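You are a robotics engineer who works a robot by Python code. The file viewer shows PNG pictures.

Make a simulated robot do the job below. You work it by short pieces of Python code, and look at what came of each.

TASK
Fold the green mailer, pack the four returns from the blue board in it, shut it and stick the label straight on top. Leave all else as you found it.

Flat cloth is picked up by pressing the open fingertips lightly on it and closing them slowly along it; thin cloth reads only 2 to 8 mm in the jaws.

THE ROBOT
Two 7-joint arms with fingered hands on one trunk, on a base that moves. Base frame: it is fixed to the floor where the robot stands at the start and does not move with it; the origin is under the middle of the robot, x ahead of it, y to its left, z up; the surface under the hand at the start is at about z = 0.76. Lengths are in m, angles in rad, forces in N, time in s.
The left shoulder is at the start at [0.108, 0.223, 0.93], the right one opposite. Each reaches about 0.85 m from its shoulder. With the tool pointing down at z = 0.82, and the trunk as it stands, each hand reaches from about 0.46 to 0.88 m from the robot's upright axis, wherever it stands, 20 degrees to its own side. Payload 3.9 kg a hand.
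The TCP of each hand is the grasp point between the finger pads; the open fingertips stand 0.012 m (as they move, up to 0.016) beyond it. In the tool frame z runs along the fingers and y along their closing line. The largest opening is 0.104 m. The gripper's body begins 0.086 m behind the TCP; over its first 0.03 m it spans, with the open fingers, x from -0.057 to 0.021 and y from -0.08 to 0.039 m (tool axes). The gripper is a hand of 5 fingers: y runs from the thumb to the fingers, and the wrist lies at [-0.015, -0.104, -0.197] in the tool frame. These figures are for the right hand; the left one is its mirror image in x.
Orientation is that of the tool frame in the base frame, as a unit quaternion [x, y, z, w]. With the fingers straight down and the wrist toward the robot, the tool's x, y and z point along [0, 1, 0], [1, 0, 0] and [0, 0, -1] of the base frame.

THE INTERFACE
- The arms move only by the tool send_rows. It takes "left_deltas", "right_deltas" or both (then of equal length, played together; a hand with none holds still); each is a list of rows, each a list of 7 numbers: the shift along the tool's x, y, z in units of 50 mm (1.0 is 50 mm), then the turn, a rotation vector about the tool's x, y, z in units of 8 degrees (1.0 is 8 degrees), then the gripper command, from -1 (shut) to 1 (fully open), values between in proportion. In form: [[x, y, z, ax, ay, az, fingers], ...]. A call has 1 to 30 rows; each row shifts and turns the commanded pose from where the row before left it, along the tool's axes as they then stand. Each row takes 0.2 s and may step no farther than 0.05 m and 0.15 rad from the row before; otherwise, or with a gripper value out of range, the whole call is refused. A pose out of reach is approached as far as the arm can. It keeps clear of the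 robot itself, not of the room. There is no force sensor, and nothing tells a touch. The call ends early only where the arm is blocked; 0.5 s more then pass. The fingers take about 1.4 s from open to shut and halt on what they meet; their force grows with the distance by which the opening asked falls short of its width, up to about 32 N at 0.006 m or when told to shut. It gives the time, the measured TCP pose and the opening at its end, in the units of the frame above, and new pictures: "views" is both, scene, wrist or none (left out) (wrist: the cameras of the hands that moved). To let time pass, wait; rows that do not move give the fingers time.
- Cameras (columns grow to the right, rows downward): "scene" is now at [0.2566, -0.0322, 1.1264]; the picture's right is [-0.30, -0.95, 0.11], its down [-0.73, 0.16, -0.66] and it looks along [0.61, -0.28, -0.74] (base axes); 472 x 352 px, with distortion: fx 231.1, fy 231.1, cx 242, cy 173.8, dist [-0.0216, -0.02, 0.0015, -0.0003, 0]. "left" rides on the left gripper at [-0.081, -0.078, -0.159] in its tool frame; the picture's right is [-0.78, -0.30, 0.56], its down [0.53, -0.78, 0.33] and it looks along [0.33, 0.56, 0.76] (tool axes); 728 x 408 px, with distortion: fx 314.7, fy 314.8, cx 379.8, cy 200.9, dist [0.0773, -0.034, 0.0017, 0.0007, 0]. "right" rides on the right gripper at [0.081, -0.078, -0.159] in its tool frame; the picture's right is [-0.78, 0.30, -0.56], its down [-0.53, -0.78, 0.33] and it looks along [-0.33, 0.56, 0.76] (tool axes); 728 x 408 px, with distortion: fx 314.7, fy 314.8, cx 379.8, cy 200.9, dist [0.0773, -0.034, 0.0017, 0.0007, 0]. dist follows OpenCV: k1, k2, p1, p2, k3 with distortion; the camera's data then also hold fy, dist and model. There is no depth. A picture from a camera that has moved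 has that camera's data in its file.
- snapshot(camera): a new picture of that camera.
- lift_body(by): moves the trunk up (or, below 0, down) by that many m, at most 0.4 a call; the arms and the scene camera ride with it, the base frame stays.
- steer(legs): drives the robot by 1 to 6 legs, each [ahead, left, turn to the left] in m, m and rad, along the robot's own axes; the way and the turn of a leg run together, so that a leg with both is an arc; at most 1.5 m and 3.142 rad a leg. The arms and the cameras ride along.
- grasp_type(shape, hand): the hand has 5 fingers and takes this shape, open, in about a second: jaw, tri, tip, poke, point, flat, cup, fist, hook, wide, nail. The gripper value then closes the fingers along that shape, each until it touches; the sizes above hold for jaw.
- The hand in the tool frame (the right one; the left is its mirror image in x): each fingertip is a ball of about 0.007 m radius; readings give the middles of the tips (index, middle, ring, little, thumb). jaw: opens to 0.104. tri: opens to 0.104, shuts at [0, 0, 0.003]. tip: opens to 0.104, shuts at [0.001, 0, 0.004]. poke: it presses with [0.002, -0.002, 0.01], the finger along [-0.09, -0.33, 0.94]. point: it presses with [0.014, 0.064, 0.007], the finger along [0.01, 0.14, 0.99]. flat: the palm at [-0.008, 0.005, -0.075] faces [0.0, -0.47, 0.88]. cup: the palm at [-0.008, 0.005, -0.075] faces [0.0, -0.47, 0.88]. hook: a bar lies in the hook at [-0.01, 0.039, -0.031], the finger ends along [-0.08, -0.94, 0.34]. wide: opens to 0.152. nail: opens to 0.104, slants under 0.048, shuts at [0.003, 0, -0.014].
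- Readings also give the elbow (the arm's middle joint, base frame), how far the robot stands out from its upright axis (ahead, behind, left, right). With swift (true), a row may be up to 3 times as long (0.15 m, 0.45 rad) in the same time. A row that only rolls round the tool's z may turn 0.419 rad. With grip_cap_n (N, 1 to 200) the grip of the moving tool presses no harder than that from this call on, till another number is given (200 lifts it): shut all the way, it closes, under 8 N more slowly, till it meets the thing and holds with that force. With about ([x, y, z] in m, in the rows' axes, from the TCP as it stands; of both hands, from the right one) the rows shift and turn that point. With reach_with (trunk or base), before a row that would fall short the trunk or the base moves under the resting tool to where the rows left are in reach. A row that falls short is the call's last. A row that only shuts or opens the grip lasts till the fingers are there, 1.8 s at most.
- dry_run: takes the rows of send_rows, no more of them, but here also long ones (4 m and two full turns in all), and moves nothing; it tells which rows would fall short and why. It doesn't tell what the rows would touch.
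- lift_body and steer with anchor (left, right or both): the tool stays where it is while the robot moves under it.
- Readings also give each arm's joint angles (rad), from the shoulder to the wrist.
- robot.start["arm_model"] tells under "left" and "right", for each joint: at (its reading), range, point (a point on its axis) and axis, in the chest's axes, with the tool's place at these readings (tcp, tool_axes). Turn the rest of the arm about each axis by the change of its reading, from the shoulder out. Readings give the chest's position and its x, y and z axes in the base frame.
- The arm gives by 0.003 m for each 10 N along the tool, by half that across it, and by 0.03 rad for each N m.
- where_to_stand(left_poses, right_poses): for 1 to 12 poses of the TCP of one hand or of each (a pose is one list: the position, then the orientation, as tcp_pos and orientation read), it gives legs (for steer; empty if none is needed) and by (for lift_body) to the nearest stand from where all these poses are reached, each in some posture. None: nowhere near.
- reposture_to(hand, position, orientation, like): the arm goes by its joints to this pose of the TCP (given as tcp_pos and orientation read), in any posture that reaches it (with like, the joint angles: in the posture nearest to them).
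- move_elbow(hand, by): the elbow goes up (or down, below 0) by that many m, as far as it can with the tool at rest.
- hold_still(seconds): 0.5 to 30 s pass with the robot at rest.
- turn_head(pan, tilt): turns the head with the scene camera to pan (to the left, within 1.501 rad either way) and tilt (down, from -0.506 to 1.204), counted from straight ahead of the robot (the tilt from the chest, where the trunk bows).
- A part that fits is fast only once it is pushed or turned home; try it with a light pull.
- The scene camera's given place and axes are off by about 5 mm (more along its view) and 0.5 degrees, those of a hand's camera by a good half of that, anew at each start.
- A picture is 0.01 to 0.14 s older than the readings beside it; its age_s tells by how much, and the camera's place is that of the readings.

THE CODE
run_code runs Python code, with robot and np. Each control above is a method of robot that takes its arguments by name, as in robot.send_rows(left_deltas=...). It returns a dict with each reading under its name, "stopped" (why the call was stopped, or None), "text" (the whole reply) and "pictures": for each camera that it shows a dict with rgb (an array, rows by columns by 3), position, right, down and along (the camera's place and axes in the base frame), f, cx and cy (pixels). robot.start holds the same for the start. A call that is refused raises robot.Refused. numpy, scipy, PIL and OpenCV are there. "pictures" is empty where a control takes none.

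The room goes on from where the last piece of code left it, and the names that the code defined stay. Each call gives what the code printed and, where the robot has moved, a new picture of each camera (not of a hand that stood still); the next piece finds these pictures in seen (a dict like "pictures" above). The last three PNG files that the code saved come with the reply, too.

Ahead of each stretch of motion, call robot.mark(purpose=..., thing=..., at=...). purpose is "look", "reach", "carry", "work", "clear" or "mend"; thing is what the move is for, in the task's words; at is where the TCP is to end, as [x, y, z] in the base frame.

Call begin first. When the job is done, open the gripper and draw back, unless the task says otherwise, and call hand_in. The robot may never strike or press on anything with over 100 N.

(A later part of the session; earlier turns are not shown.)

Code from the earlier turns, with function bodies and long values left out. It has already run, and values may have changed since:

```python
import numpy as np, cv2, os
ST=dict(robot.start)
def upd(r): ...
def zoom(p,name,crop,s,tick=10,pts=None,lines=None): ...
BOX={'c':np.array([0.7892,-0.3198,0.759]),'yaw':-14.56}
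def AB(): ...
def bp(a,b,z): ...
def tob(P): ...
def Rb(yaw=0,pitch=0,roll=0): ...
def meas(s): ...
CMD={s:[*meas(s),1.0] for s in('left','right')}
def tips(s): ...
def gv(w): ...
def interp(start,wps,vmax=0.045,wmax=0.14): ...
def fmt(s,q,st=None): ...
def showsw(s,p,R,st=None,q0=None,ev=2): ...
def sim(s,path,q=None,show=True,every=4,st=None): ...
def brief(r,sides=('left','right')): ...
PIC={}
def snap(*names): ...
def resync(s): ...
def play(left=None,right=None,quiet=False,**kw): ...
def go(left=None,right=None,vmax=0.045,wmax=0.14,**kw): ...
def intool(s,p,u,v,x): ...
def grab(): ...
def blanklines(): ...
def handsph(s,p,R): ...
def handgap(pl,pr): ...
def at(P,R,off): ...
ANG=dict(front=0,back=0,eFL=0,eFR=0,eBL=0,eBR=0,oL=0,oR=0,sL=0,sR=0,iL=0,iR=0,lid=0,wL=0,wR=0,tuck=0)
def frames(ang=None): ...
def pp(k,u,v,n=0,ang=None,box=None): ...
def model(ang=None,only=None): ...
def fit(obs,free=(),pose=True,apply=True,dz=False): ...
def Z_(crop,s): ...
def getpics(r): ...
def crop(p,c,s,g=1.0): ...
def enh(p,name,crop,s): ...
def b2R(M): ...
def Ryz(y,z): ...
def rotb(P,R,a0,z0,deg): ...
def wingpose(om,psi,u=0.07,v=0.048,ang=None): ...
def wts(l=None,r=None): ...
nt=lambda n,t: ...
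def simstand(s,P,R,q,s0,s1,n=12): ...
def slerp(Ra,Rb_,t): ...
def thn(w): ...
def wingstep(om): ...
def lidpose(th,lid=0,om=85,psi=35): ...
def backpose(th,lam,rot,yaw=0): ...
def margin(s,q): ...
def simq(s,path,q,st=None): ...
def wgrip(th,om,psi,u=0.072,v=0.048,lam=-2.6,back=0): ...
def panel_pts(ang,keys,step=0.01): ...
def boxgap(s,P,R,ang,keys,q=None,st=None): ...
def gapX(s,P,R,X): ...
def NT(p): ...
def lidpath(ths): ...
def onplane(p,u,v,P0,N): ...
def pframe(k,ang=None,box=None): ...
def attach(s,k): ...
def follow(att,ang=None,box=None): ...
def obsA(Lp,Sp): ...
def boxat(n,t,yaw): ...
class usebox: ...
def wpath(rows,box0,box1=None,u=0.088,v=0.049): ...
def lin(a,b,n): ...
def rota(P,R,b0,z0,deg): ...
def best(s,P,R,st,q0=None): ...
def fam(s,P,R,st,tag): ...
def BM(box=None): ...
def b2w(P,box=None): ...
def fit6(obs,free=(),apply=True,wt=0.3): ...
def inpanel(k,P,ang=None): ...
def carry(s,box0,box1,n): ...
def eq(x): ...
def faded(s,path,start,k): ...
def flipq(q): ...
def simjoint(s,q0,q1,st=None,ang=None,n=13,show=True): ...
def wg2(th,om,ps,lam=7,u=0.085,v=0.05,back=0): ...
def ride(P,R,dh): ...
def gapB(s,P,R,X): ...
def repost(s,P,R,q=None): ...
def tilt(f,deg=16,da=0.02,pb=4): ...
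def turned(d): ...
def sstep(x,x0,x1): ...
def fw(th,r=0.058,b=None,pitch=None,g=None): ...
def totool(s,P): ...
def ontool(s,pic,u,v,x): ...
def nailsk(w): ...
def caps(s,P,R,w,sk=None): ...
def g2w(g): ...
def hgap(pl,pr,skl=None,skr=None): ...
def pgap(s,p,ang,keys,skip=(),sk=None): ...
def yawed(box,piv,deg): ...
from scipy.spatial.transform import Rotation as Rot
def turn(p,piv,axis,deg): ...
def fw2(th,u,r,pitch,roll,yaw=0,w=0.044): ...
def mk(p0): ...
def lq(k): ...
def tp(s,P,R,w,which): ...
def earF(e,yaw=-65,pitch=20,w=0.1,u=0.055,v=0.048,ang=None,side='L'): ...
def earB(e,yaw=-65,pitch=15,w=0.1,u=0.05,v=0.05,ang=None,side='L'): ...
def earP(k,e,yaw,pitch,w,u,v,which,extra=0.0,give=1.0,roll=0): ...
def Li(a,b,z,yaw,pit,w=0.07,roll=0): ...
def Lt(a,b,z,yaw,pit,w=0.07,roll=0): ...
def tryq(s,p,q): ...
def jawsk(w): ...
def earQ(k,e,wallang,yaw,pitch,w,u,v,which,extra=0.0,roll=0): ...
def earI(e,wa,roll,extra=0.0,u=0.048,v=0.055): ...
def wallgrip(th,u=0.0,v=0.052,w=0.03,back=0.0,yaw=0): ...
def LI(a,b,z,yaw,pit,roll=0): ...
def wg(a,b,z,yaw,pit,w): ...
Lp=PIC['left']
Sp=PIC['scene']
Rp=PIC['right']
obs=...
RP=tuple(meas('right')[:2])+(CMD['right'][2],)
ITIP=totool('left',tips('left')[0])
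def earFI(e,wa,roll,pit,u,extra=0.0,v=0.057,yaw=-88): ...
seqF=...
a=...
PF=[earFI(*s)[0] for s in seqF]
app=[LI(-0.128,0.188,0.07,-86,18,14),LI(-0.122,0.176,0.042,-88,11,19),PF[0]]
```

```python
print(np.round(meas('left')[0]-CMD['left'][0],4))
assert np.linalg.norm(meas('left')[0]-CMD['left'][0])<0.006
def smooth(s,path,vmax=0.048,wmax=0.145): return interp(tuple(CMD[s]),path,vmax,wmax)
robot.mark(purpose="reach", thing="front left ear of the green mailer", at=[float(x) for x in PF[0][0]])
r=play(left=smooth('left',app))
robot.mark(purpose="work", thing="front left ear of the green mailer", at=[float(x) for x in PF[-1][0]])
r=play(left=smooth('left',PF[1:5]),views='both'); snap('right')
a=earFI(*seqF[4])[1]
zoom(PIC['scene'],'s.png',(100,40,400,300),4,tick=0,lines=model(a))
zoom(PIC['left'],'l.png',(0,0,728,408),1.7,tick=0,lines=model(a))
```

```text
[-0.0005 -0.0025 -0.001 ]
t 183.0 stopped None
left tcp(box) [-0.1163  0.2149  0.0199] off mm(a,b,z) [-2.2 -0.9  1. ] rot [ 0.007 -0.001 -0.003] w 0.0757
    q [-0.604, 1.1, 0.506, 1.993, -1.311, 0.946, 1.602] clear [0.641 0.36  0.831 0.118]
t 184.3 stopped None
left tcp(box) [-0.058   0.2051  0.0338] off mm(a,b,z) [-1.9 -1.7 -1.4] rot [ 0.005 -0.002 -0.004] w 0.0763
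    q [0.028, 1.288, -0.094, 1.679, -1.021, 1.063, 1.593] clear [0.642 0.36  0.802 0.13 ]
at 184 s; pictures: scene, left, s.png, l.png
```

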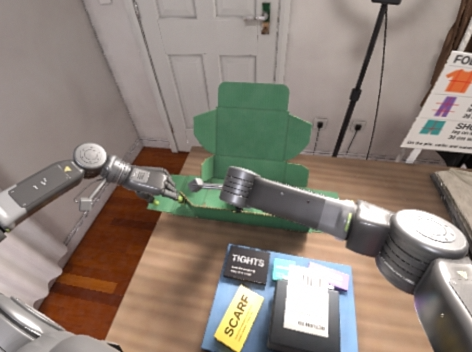

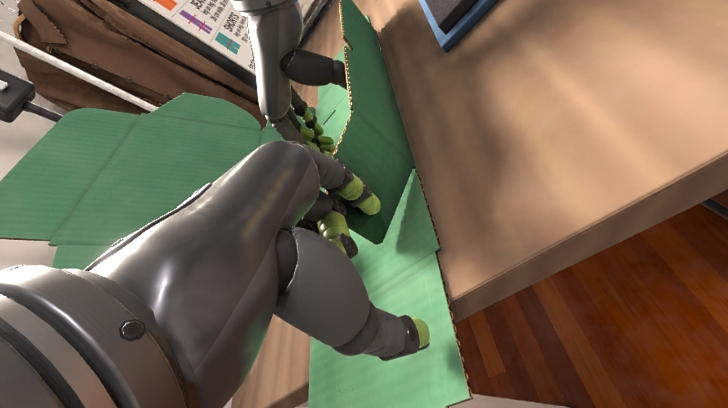

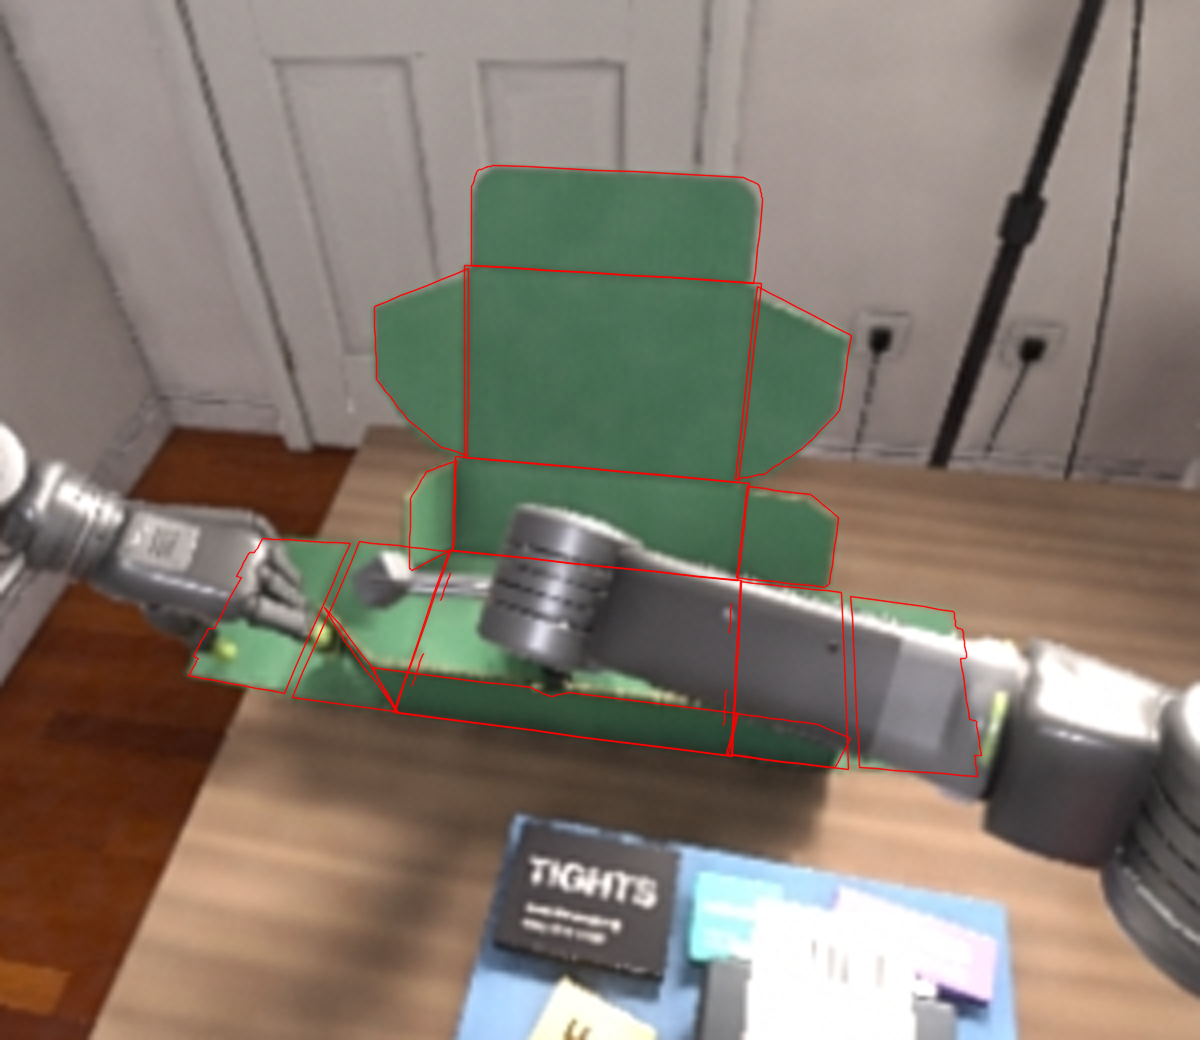

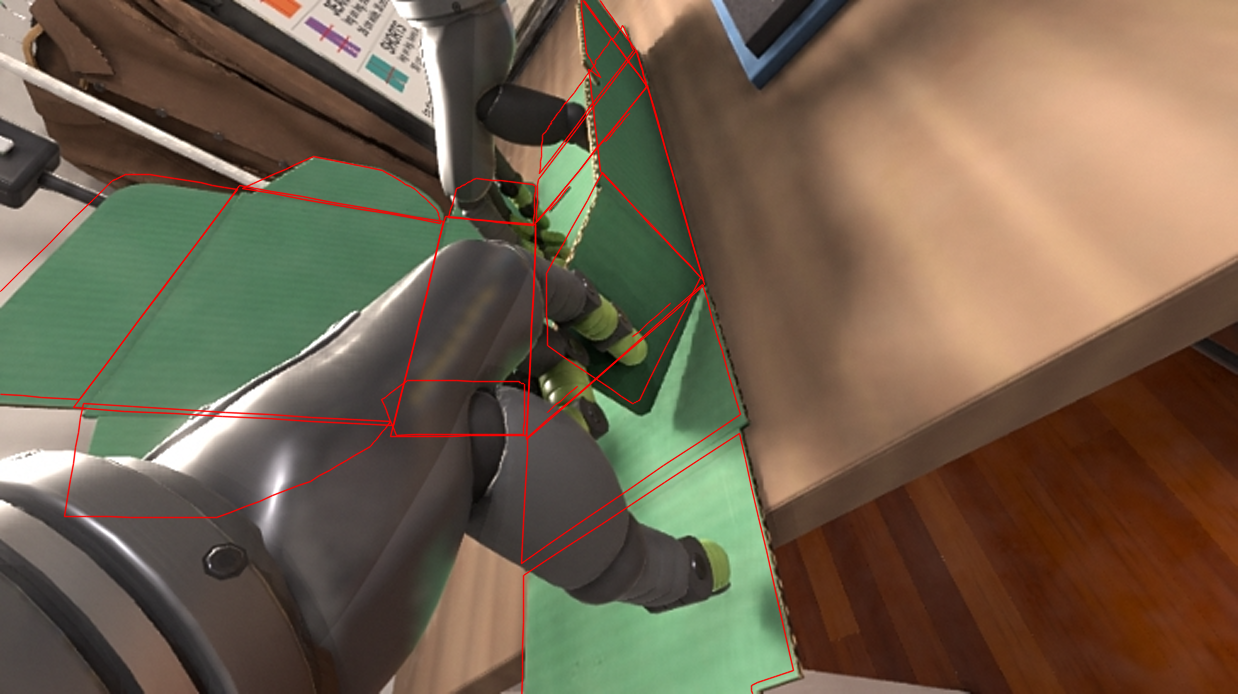

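```python
seq2=[(61,77,7,18,0.036,0),(80,73,3,20,0.039,0),(99,68,0,22,0.040,0),(117,63,-2,22,0.041,0),(136,60,-3,22,0.041,0)]
r=play(left=smooth('left',[earFI(*s)[0] for s in seq2]),views='both')
a=earFI(*seq2[-1])[1]
zoom(PIC['left'],'l.png',(0,0,728,408),1.7,tick=0,lines=model(a))
```

```text
t 185.9 stopped None
left tcp(box) [-0.0605  0.1222  0.0456] off mm(a,b,z) [-0.4 -0.  -2.1] rot [ 0.003 -0.002 -0.003] w 0.0763
    q [0.405, 1.084, -0.353, 1.602, -1.042, 1.262, 1.829] clear [0.642 0.348 0.73  0.13 ]
at 186 s; pictures: scene, left, l.png
```

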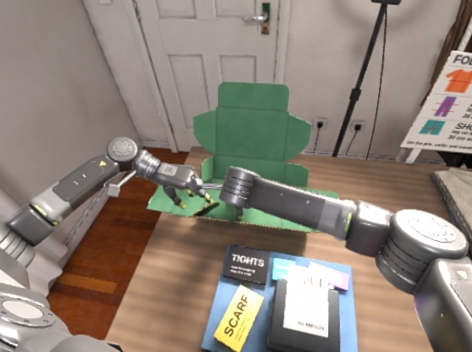

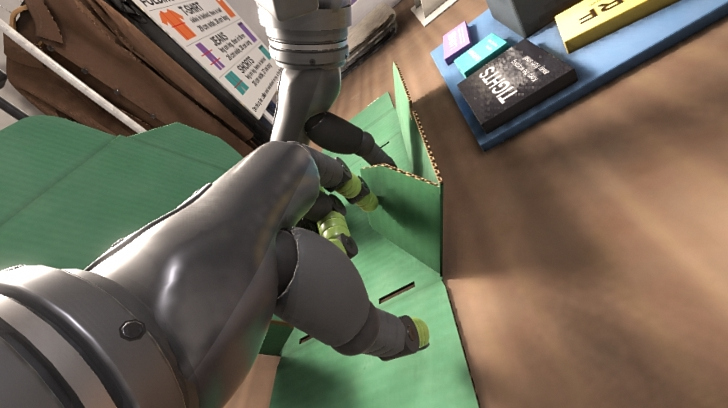

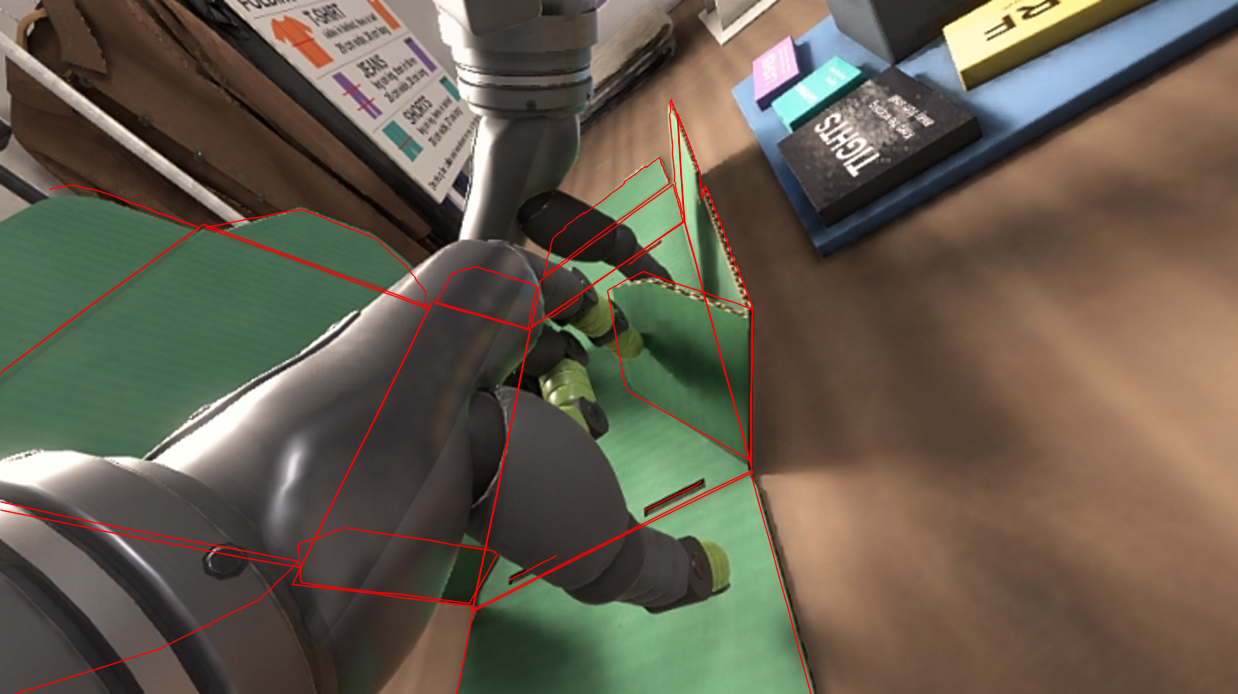

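```python
ANG.update(front=65,eFL=67)
def Rsk(s,pitch,skew):
    # side-wall hand frame; skew>0 leans the wrist toward the box front
    R=Rb(-90 if s=='left' else 90,pitch,0)
    for sg in (1,-1):
        M=R@Rot.from_rotvec([0,sg*np.radians(skew),0]).as_matrix()
        if (bp(1,0,0)-bp(0,0,0))@M[:,2]*skew>=0: return M
def fl(s,al,ph,delta,w,v=0.056,u=-0.008,skew=15,n=0.0,split=0.5):
    k='L' if s=='left' else 'R'; a=dict(ANG); a['o'+k]=al; a['s'+k]=ph*split; a['i'+k]=ph*(1-split)
    return (pp('i'+k,u,v,n,a),Rsk(s,90-al-ph-delta,skew),gv(w) if w>0 else -1.0),a
print(np.round(tob(fl('left',0,0,27,0.014)[0][0]),3),np.round(tob(fl('left',90,0,15,0.014)[0][0]),3),np.round(tob(fl('left',60,90,-30,0)[0][0]),3))
seqA=[(0,0,27,0.03),(0,0,27,0.014),(30,0,26,0.014),(60,0,22,0.014),(88,0,15,0.014),(82,20,8,0),(72,50,-8,0),(62,90,-32,0)]
RP2=wg(-0.012,-0.062,0.013,0,-1,0.07)
for s_ in seqA:
    p,a=fl('left',*s_); print(s_,np.round(tob(p[0]),3),hgap(p,RP,jawsk,jawsk),hgap(p,RP2,jawsk,jawsk),pgap('left',p,a,['eFL','eBL','wL'],sk=jawsk))
PA=interp(tuple(CMD['left']),[fl('left',*s_)[0] for s_ in seqA])
sim('left',PA,every=3)
```

```text
[-0.008  0.259  0.002] [-0.008  0.118  0.143] [-0.008  0.107  0.104]
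(0, 0, 27, 0.03) [-0.008  0.259  0.002] (0.209, 'i', 'c') (0.254, 'itip', 'c') {'eFL': (0.095, 'itip'), 'eBL': (0.113, 'mtip'), 'wL': (0.156, 'l')}
(0, 0, 27, 0.014) [-0.008  0.259  0.002] (0.214, 'i', 'c') (0.259, 'i', 'c') {'eFL': (0.1, 'itip'), 'eBL': (0.118, 'mtip'), 'wL': (0.161, 'l')}
(30, 0, 26, 0.014) [-0.008  0.24   0.072] (0.148, 'i', 'c') (0.199, 'i', 'c') {'eFL': (0.078, 'itip'), 'eBL': (0.095, 'mtip'), 'wL': (0.116, 'l')}
(60, 0, 22, 0.014) [-0.008  0.188  0.124] (0.081, 'i', 'c') (0.126, 'i', 'c') {'eFL': (0.05, 'itip'), 'eBL': (0.063, 'rtip'), 'wL': (0.095, 'l')}
(88, 0, 15, 0.014) [-0.008  0.123  0.143] (0.041, 'i', 'c') (0.055, 'i', 'c') {'eFL': (0.061, 'itip'), 'eBL': (0.061, 'rtip'), 'wL': (0.11, 'l')}
(82, 20, 8, 0) [-0.008  0.117  0.141] (0.038, 'p', 'c') (0.043, 'i', 'c') {'eFL': (0.059, 'itip'), 'eBL': (0.06, 'rtip'), 'wL': (0.109, 'l')}
(72, 50, -8, 0) [-0.008  0.112  0.131] (0.033, 'p', 'c') (0.032, 'p', 'c') {'eFL': (0.054, 'itip'), 'eBL': (0.053, 'rtip'), 'wL': (0.105, 'l')}
(62, 90, -32, 0) [-0.008  0.103  0.104] (0.017, 'i', 'p') (0.018, 'p', 'c') {'eFL': (0.044, 'ttip'), 'eBL': (0.042, 'rtip'), 'wL': (0.096, 'l')}
2 [ 0.31  0.96 -0.18  1.17 -0.75  1.46  1.37] elbow [0.637 0.434 0.92 ] card/printer/sign/table [0.642 0.36  0.812 0.08 ] err 0.0001
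5 [ 0.64  0.77 -0.1   0.35 -0.76  1.95  1.04] elbow [0.683 0.358 0.909] card/printer/sign/table [0.642 0.351 0.883 0.006] err 0.0120
8 [ 0.42  0.9  -0.06  0.86 -0.76  1.66  1.21] elbow [0.652 0.413 0.915] card/printer/sign/table [0.642 0.358 0.869 0.082] err 0.0000
11 [ 0.3   1.12 -0.07  1.36 -0.91  1.35  1.47] elbow [0.643 0.464 0.966] card/printer/sign/table [0.642 0.36  0.826 0.164] err 0.0001
14 [ 0.54  1.23 -0.28  1.67 -1.22  1.26  1.84] elbow [0.664 0.466 1.007] card/printer/sign/table [0.642 0.36  0.761 0.224] err 0.0001
17 [ 0.96  1.03 -0.59  1.85 -1.68  1.53  2.27] elbow [0.716 0.396 1.   ] card/printer/sign/table [0.641 0.351 0.663 0.24 ] err 0.0001
20 [ 1.06  0.88 -0.81  1.86 -1.97  1.69  2.38] elbow [0.735 0.345 0.987] card/printer/sign/table [0.593 0.297 0.615 0.213] err 0.0000
left rows 21 min clear [0.593 0.297 0.615 0.006] max err 0.0120
at 186 s; pictures: none, as the robot has not moved
```

```python
for sk_,dl in ((30,30),(40,30),(35,35)):
    p=fl('left',0,0,dl,0.03,skew=sk_)[0]; print(sk_,dl,tryq('left',p,np.array(ST['left_joint angles']))[1])
    c,r_,n_=caps('left',p[0],p[1],0.03,jawsk); B=np.array([tob(x) for x in c]); t_=np.array([NT(x)[1] for x in c])
    d=np.where(B[:,2]>0,np.hypot(np.maximum(t_-0.478,0),B[:,2]),np.maximum(t_-0.478,0))-r_; i=d.argmin(); print('  table gap',round(d[i],3),n_[i], pgap('left',p,dict(ANG),['iL'],sk=jawsk))
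    q=(p[0]+(bp(0,1,0)-bp(0,0,0))*0.04,p[1],p[2]); print('  pre',tryq('left',q,np.array(ST['left_joint angles']))[1])
```

```text
30 30 marg 0.37 err 0.000 jump 0.21 clear [0.64 0.35 0.75 0.  ] q [ 0.3   0.79  0.03  0.74 -0.58  1.64  0.96]
  table gap 0.013 itip {'iL': (0.008, 'itip')}
  pre marg 0.17 err 0.000 jump 0.38 clear [0.64 0.35 0.76 0.  ] q [ 0.5   0.82 -0.04  0.4  -0.63  1.83  0.89]
40 30 marg 0.54 err 0.000 jump 0.17 clear [ 0.64  0.35  0.75 -0.01] q [ 0.13  0.74  0.18  0.93 -0.54  1.47  0.87]
  table gap 0.012 itip {'iL': (0.007, 'itip')}
  pre marg 0.39 err 0.000 jump 0.24 clear [ 0.64  0.36  0.76 -0.01] q [ 0.24  0.79  0.14  0.71 -0.54  1.61  0.85]
35 35 marg 0.53 err 0.000 jump 0.16 clear [0.64 0.36 0.75 0.02] q [ 0.16  0.8   0.12  0.93 -0.59  1.48  0.92]
  table gap 0.011 itip {'iL': (0.006, 'itip')}
  pre marg 0.38 err 0.000 jump 0.24 clear [0.64 0.36 0.76 0.02] q [ 0.28  0.84  0.08  0.71 -0.6   1.63  0.88]
at 186 s; pictures: none, as the robot has not moved
```

```python
rel=[earFI(*s)[0] for s in ((117,62,-2,22,0.041,0),(96,65,1,22,0.041,0),(74,66,6,23,0.044,0.002))]
eb=bp(0,1,0)-bp(0,0,0); ea=bp(1,0,0)-bp(0,0,0)
out=[(bp(-0.05,0.225,0.058),Rsk('left',30,15),CMD['left'][2]),(bp(-0.04,0.268,0.066),Rsk('left',37,22),CMD['left'][2]),(bp(-0.03,0.305,0.06),Rsk('left',44,28),CMD['left'][2])]
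F0=fl('left',0,0,33,0.03,skew=35)[0]
pre=(F0[0]+eb*0.045-ea*0.008,F0[1],F0[2])
print([pgap('left',p,ANG,['eFL','iL','oL']) for p in out],pgap('left',(out[-1][0],out[-1][1],1.0),ANG,['iL'],sk=jawsk))
dn=[(bp(-0.026,0.315,0.048),Rsk('left',48,30),gv(0.085)),(bp(-0.022,0.318,0.032),Rsk('left',52,32),gv(0.065)),(bp(-0.019,0.315,0.016),Rsk('left',55,34),gv(0.045)),(bp(-0.017,0.31,0.005),Rsk('left',57,35),gv(0.03)),pre]
print([pgap('left',p,ANG,['iL'],sk=jawsk)['iL'] for p in dn])
sim('left',smooth('left',rel+out+dn),every=100)
robot.mark(purpose="reach", thing="left side flap of the green mailer", at=[float(x) for x in F0[0]])
r=play(left=smooth('left',rel+out))
r=robot.grasp_type(shape='jaw',hand='left'); upd(r); CMD['left'][2]=1.0
r=play(left=smooth('left',dn),views='both'); snap('right')
zoom(PIC['scene'],'s.png',(100,40,400,300),4,tick=0,lines=model())
zoom(PIC['left'],'l.png',(0,0,728,408),1.7,tick=0,lines=model())
```

```text
[{'eFL': (0.035, 'itip'), 'iL': (0.023, 'ttip'), 'oL': (0.065, 'ttip')}, {'eFL': (0.08, 'itip'), 'iL': (0.031, 'ttip'), 'oL': (0.087, 'itip')}, {'eFL': (0.121, 'itip'), 'iL': (0.049, 'ttip'), 'oL': (0.107, 'itip')}] {'iL': (0.056, 'ttip')}
[(0.055, 'ttip'), (0.049, 'ttip'), (0.028, 'itip'), (0.013, 'itip'), (0.008, 'itip')]
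13 [ 0.27  0.84  0.08  0.68 -0.57  1.67  0.88] elbow [0.624 0.417 0.892] card/printer/sign/table [0.642 0.357 0.915 0.008] err 0.0001
left rows 14 min clear [0.642 0.357 0.74  0.008] max err 0.0001
t 188.2 stopped None
left tcp(box) [-0.0311  0.3042  0.0599] off mm(a,b,z) [-1.1 -0.8 -0.1] rot [ 0.007  0.003 -0.002] w 0.0763
    q [0.024, 1.038, 0.176, 1.096, -0.599, 1.478, 1.07] clear [0.643 0.36  0.916 0.107]
t 190.7 stopped None
left tcp(box) [-0.0171  0.3036  0.0007] off mm(a,b,z) [-1.1 -0.3 -1.3] rot [ 0.006  0.001 -0.001] w 0.035
    q [0.257, 0.84, 0.087, 0.688, -0.569, 1.663, 0.876] clear [0.643 0.357 0.915 0.007]
at 191 s; pictures: scene, right, left, s.png, l.png
```

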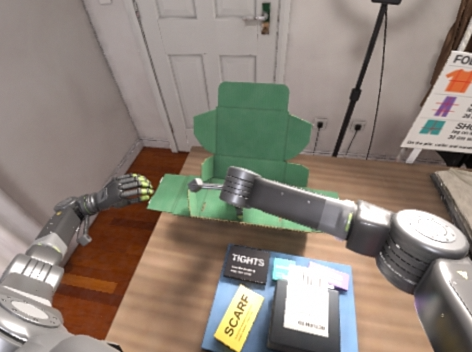

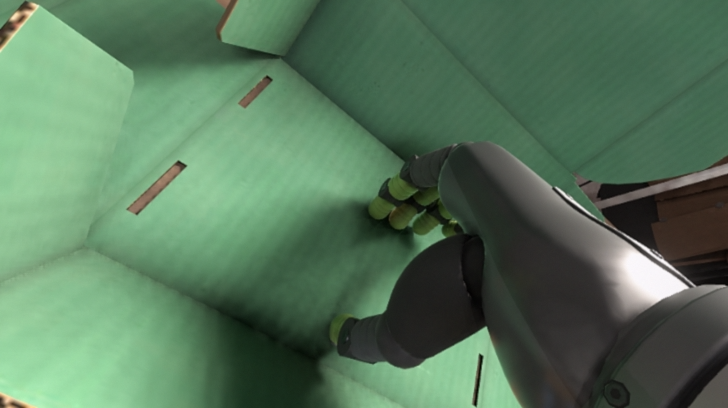

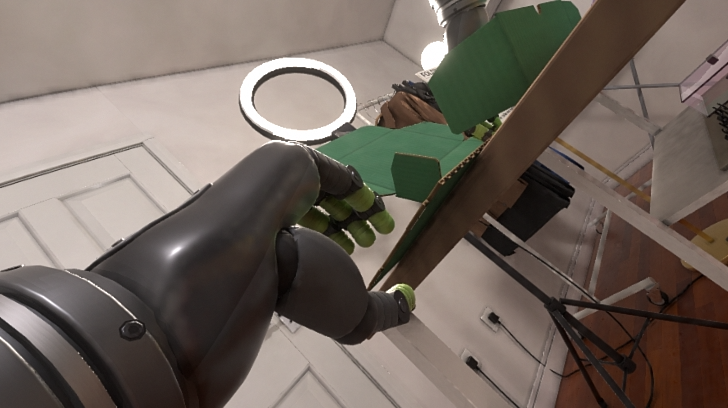

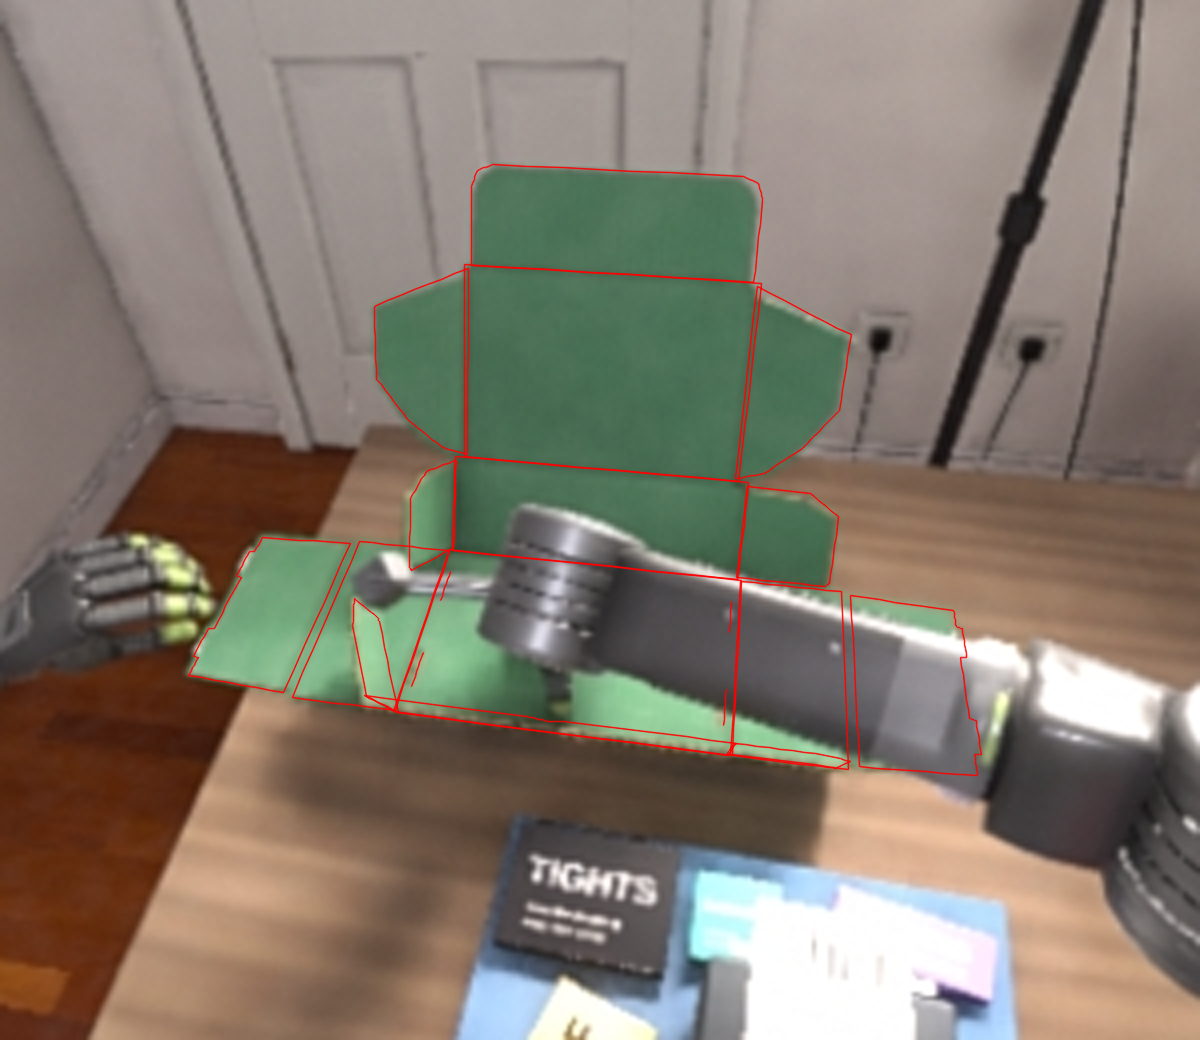

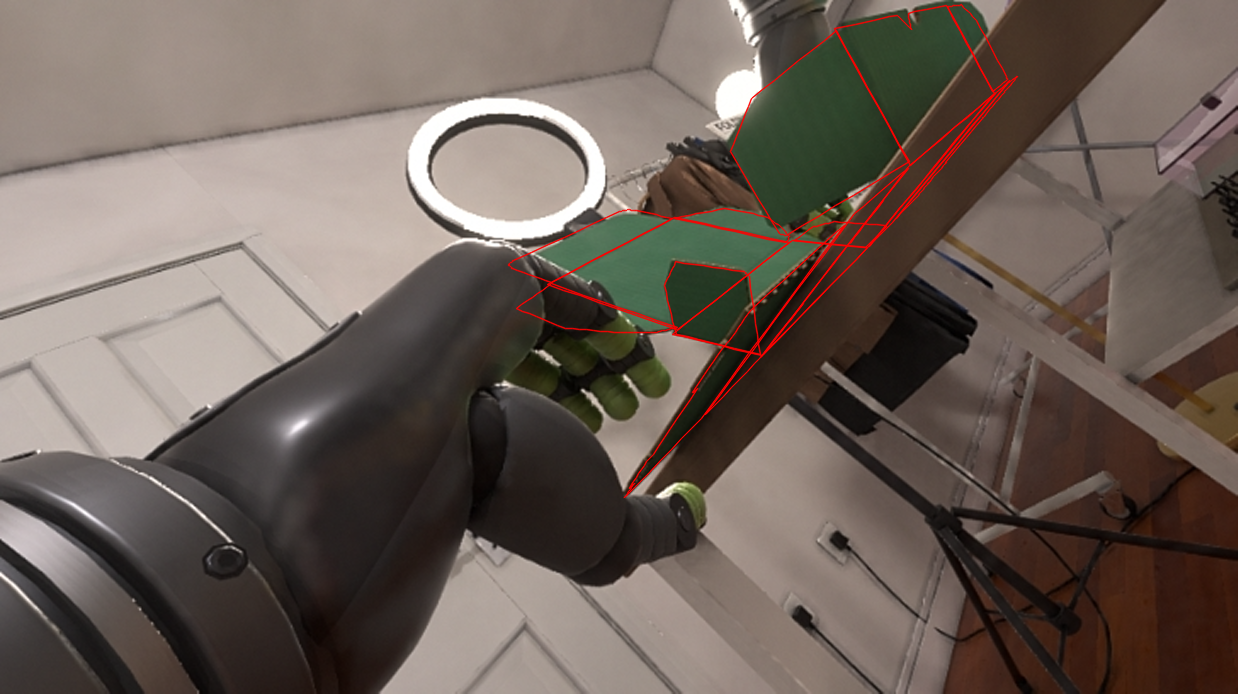

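```python
ANG.update(front=64)
def flt(s,al,ph,delta,w,skew,v=0.056,u=-0.008):
    n=(w/2+0.008)*np.cos(np.radians(delta))-0.0095
    return fl(s,al,ph,delta,w,v=v,u=u,skew=skew,n=n)
ins=[(F0[0]+eb*0.02-ea*0.004,F0[1],gv(0.03)),(F0[0]+eb*0.002,F0[1],gv(0.028))]
seqR=[(1,0,33,0.02,35),(7,1,32,0.014,34),(17,2,31,0.014,32),(29,3,29,0.014,29),(41,3,27,0.014,26),(53,3,24,0.014,22),(65,3,21,0.014,18),(77,3,18,0.014,14),(87,3,15,0.014,11)]
up=[flt('left',*s_)[0] for s_ in seqR]
path=smooth('left',ins+up); print(len(path),[hgap(p,RP,jawsk,jawsk)[0] for p in up[-3:]])
sim('left',path,every=100)
robot.mark(purpose="work", thing="left side wall of the green mailer", at=[float(x) for x in up[-1][0]])
r=play(left=path,views='both'); snap('right')
a=dict(flt('left',*seqR[-1])[1],eFL=90,eBL=90)
zoom(PIC['scene'],'s.png',(100,40,400,300),4,tick=0,lines=model(a))
zoom(PIC['left'],'l.png',(0,0,728,408),1.7,tick=0,lines=model(a))
zoom(PIC['right'],'r.png',(0,0,728,408),1.7,tick=0,lines=model(a))
```

```text
17 [0.061, 0.047, 0.045]
16 [ 1.04  0.99 -0.66  1.8  -1.68  1.6   2.32] elbow [0.726 0.38  1.003] card/printer/sign/table [0.634 0.349 0.652 0.243] err 0.0001
left rows 17 min clear [0.634 0.349 0.652 0.008] max err 0.0002
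t 194.6 stopped None
left tcp(box) [-0.0099  0.1136  0.1418] off mm(a,b,z) [-1.9 -3.7 -1. ] rot [ 0.01  -0.004 -0.   ] w 0.0147
    q [1.023, 0.988, -0.646, 1.82, -1.693, 1.602, 2.327] clear [0.632 0.347 0.651 0.242]
at 195 s; pictures: scene, left, s.png, l.png, r.png
```

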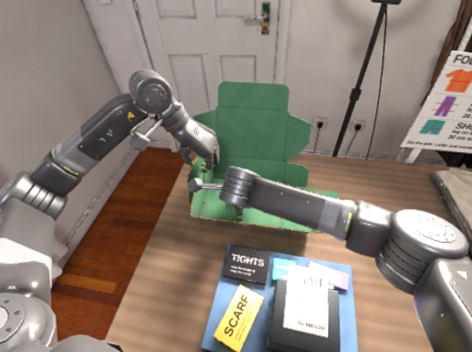

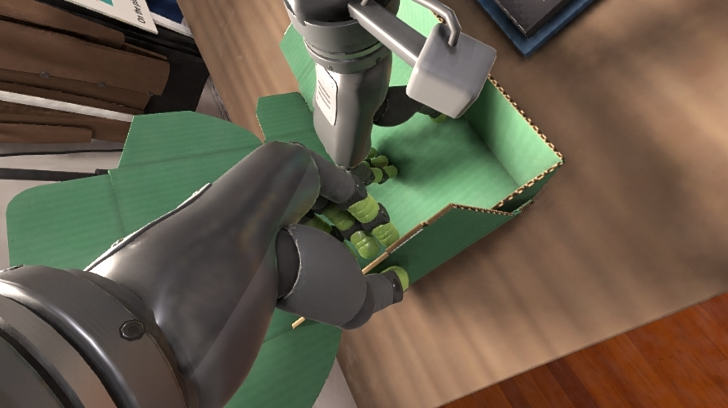

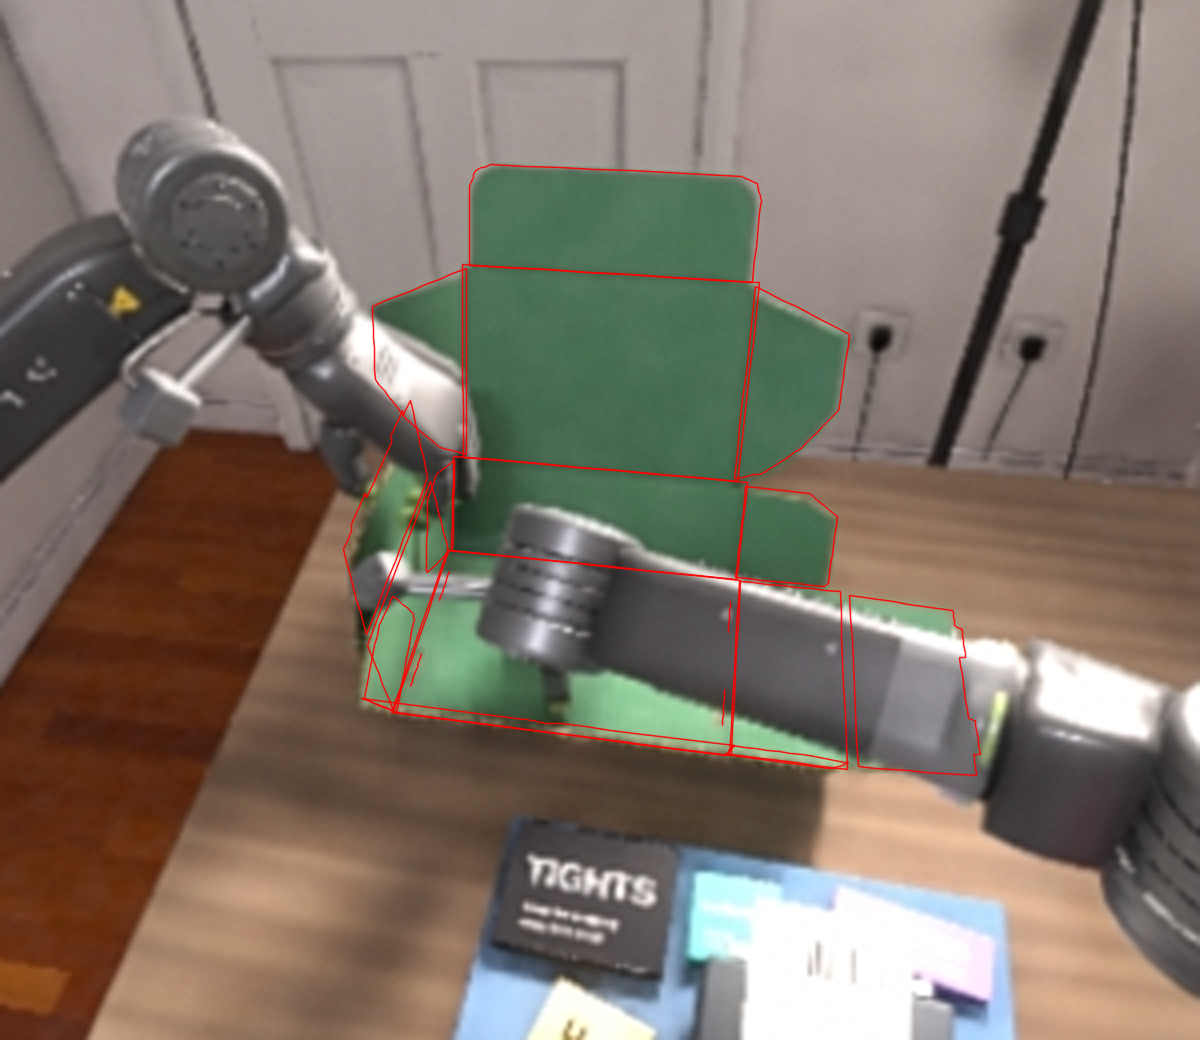

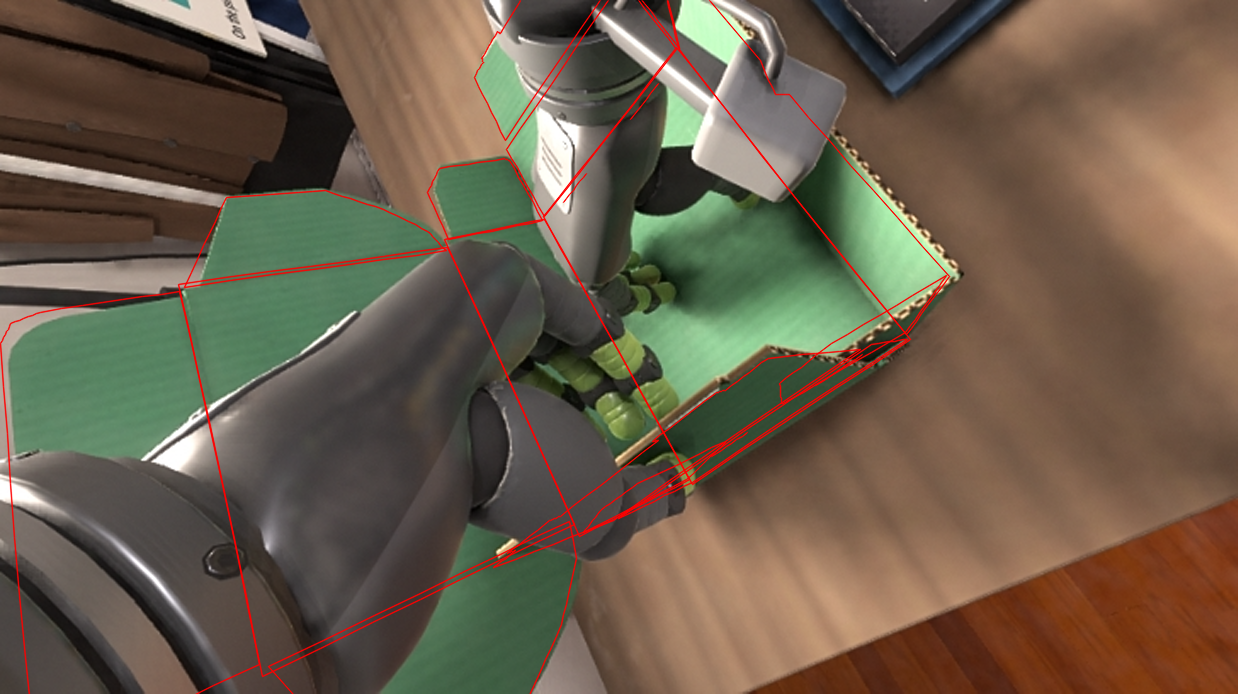

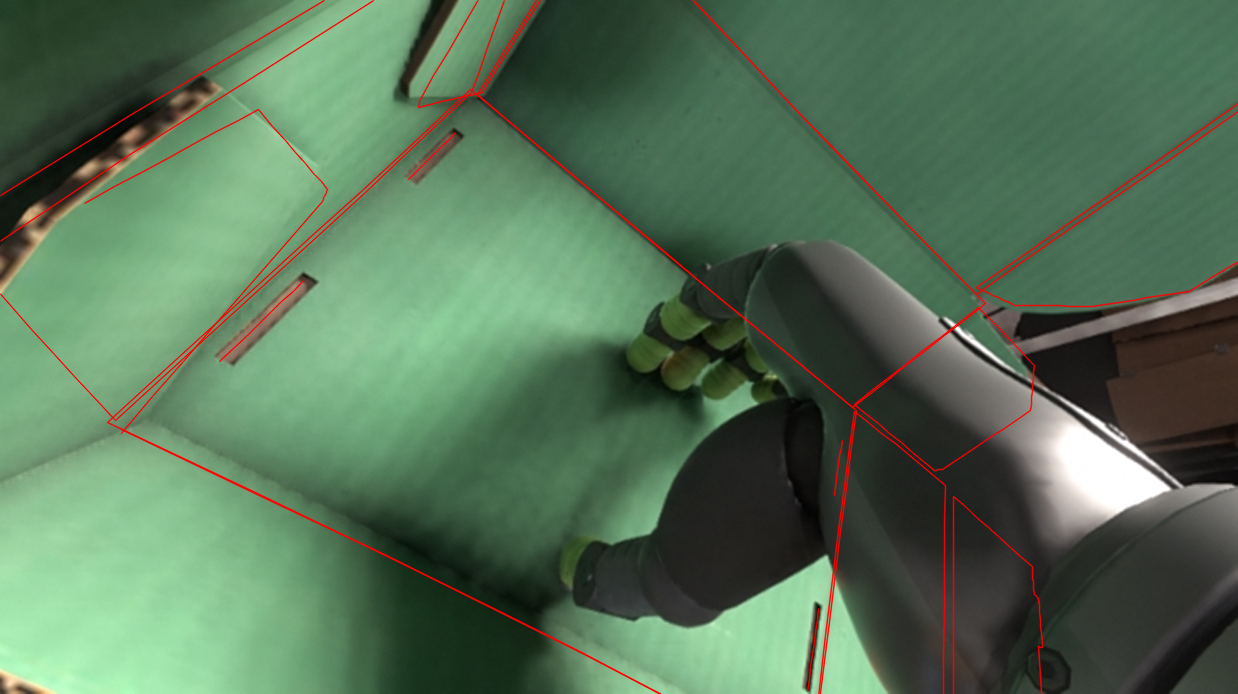

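```python
Lp=PIC['left'];Rp=PIC['right']
ANG.update(oL=85,sL=3,iL=3,eFL=88,eBL=88)
obs=[(Lp,'iL',-0.0703,0.0766,770/1.7,348/1.7),(Lp,'iL',0.0703,0.0766,498/1.7,555/1.7),(Lp,'oL',-0.0774,0.0776,876/1.7,366/1.7),(Lp,'front',0.116,0.0768,960/1.7,272/1.7),
(Rp,'floor',0.1115,0.055,459/1.7,132/1.7),(Rp,'floor',0.1115,0.026,413/1.7,181/1.7),(Rp,'floor',0.1115,-0.026,310/1.7,277/1.7),(Rp,'floor',0.1115,-0.055,224/1.7,361/1.7),(Rp,'floor',-0.1115,-0.026,818/1.7,604/1.7),
(Rp,'eBL',0.003,0.07,404/1.7,94/1.7),(Rp,'eFL',0.0584,0.071,212/1.7,84/1.7),(Lp,'lid',-0.1083,0.1485,184/1.7,291/1.7),(Lp,'lid',-0.1083,0,447/1.7,245/1.7)]
fit(obs,free=('front','back','lid','eBL','eFL','oL','iL'))
print('tcp in iL',inpanel('iL',meas('left')[0]),'thumb',inpanel('iL',tips('left')[4]),'index',inpanel('iL',tips('left')[0]), 'cmd',inpanel('iL',CMD['left'][0]))
zoom(PIC['left'],'l.png',(364,100,620,356),4,tick=0,lines=model())
```

```text
box [ 0.8249 -0.036   0.761 ] yaw -20.98 moved [ 0.5 -0.4 -0. ] {'front': np.float64(61.8), 'back': np.float64(59.2), 'lid': np.float64(1.9), 'eBL': np.float64(86.3), 'eFL': np.float64(85.8), 'oL': np.float64(80.5), 'iL': np.float64(15.6)} res [-4.5  1.6 -3.1  2.   4.8 -1.5 -3.6  0.3 -0.9  0.9 -0.3 -1.8 -2.1  2.3  1.2 -1.8 -0.4  2.7 -0.   0.  -1.1  1.8 -0.9  0.6 -0.4  0.2]
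tcp in iL [[-0.0107  0.0581  0.0088]] thumb [[-0.0099  0.0565 -0.0048]] index [[-0.0161  0.0516  0.0226]] cmd [[-0.0088  0.0585  0.005 ]]
at 195 s; pictures: l.png
```

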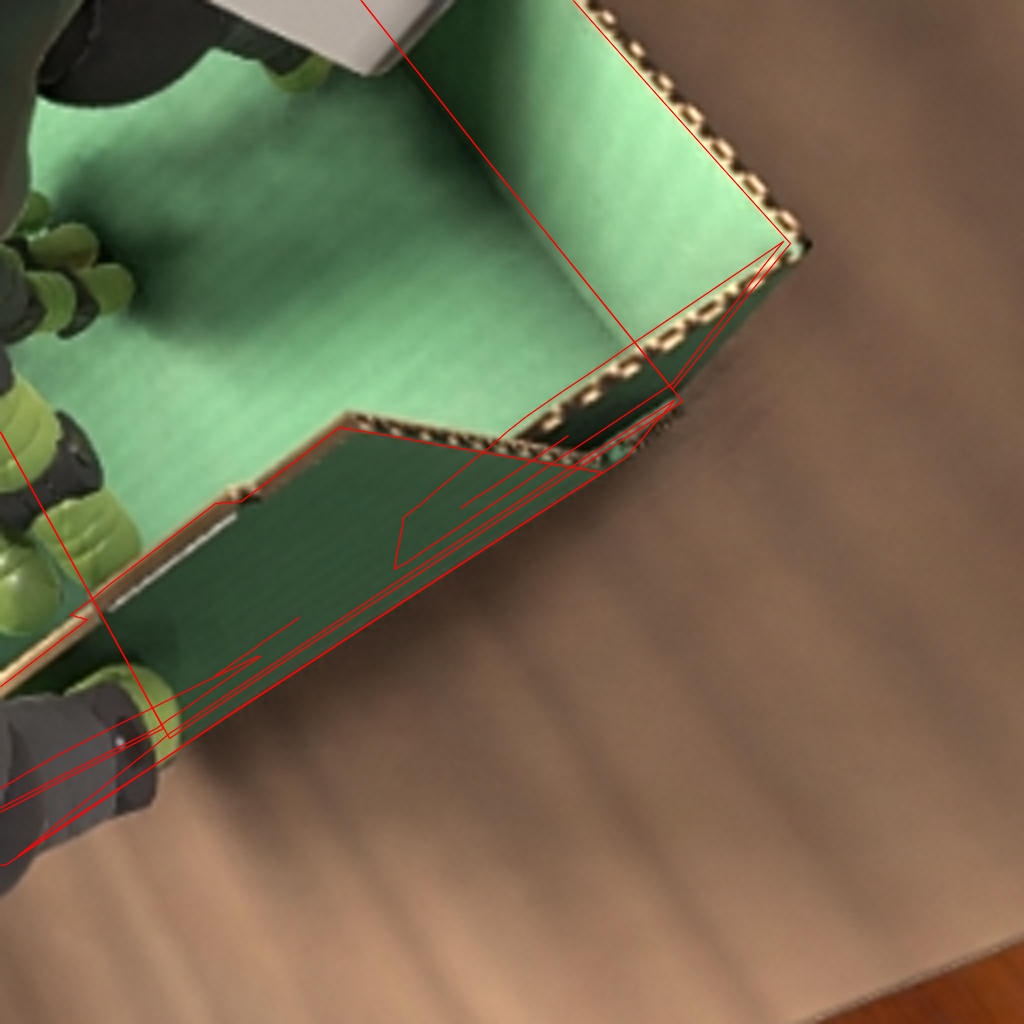

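```python
def thp(s,al,ph,v,pitch,w,skew,u=-0.009,extra=0.0):
    k='L' if s=='left' else 'R'; a=dict(ANG); a['o'+k]=al; a['s'+k]=ph*0.5; a['i'+k]=ph*0.5
    R=Rsk(s,pitch,skew); return (pp('i'+k,u,v,-0.0098-extra,a)-R@np.array([0,-w/2-0.008,0.002]),R,gv(w)),a
print('now',np.round(tob(tips('left')[4]),4), np.round(tob(thp('left',80,23,0.057,-15,0.014,11)[0][0]),4),np.round(tob(meas('left')[0]),4))
resync('left')
seqB=[(77,34,0.056,-14,0.02,11),(70,49,0.054,-11,0.028,11),(62,66,0.052,-7,0.036,11),(55,83,0.050,-3,0.038,11),(49,99,0.049,0,0.038,11)]
for s_ in seqB:
    p,a=thp('left',*s_); print(s_,np.round(tob(p[0]),3),hgap(p,RP,jawsk,jawsk),pgap('left',p,a,['iL','eFL','eBL'],skip=('ttip',),sk=jawsk))
r=play(left=smooth('left',[thp('left',*s_)[0] for s_ in seqB]),views='both'); snap('right')
a=thp('left',*seqB[-1])[1]
zoom(PIC['scene'],'s.png',(140,120,280,240),8,tick=0,lines=model(a))
zoom(PIC['left'],'l.png',(0,0,728,408),1.7,tick=0,lines=model(a))
zoom(PIC['right'],'r.png',(0,0,728,408),1.7,tick=0,lines=model(a))
```

```text
now [-0.0099  0.1275  0.1423] [-0.0094  0.1132  0.1415] [-0.0107  0.1139  0.1418]
(77, 34, 0.056, -14, 0.02, 11) [-0.009  0.106  0.138] (0.044, 'p', 'c') {'iL': (0.012, 't'), 'eFL': (0.051, 'itip'), 'eBL': (0.058, 'rtip')}
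(70, 49, 0.054, -11, 0.028, 11) [-0.009  0.105  0.132] (0.042, 'i', 'p') {'iL': (0.014, 't'), 'eFL': (0.05, 'itip'), 'eBL': (0.056, 'rtip')}
(62, 66, 0.052, -7, 0.036, 11) [-0.009  0.104  0.123] (0.038, 'i', 'p') {'iL': (0.017, 't'), 'eFL': (0.049, 'itip'), 'eBL': (0.054, 'rtip')}
(55, 83, 0.05, -3, 0.038, 11) [-0.009  0.104  0.114] (0.035, 'p', 'c') {'iL': (0.018, 'rtip'), 'eFL': (0.046, 'itip'), 'eBL': (0.05, 'rtip')}
(49, 99, 0.049, 0, 0.038, 11) [-0.009  0.105  0.104] (0.032, 'p', 'c') {'iL': (0.014, 'rtip'), 'eFL': (0.04, 't'), 'eBL': (0.046, 'rtip')}
t 196.1 stopped None
left tcp(box) [-0.0077  0.1085  0.1041] off mm(a,b,z) [1.7 3.5 0.2] rot [ 0.     0.005 -0.004] w 0.0413
    q [0.784, 1.049, -0.52, 1.763, -1.508, 1.335, 2.147] clear [0.643 0.346 0.673 0.21 ]
at 196 s; pictures: scene, left, s.png, l.png, r.png
```

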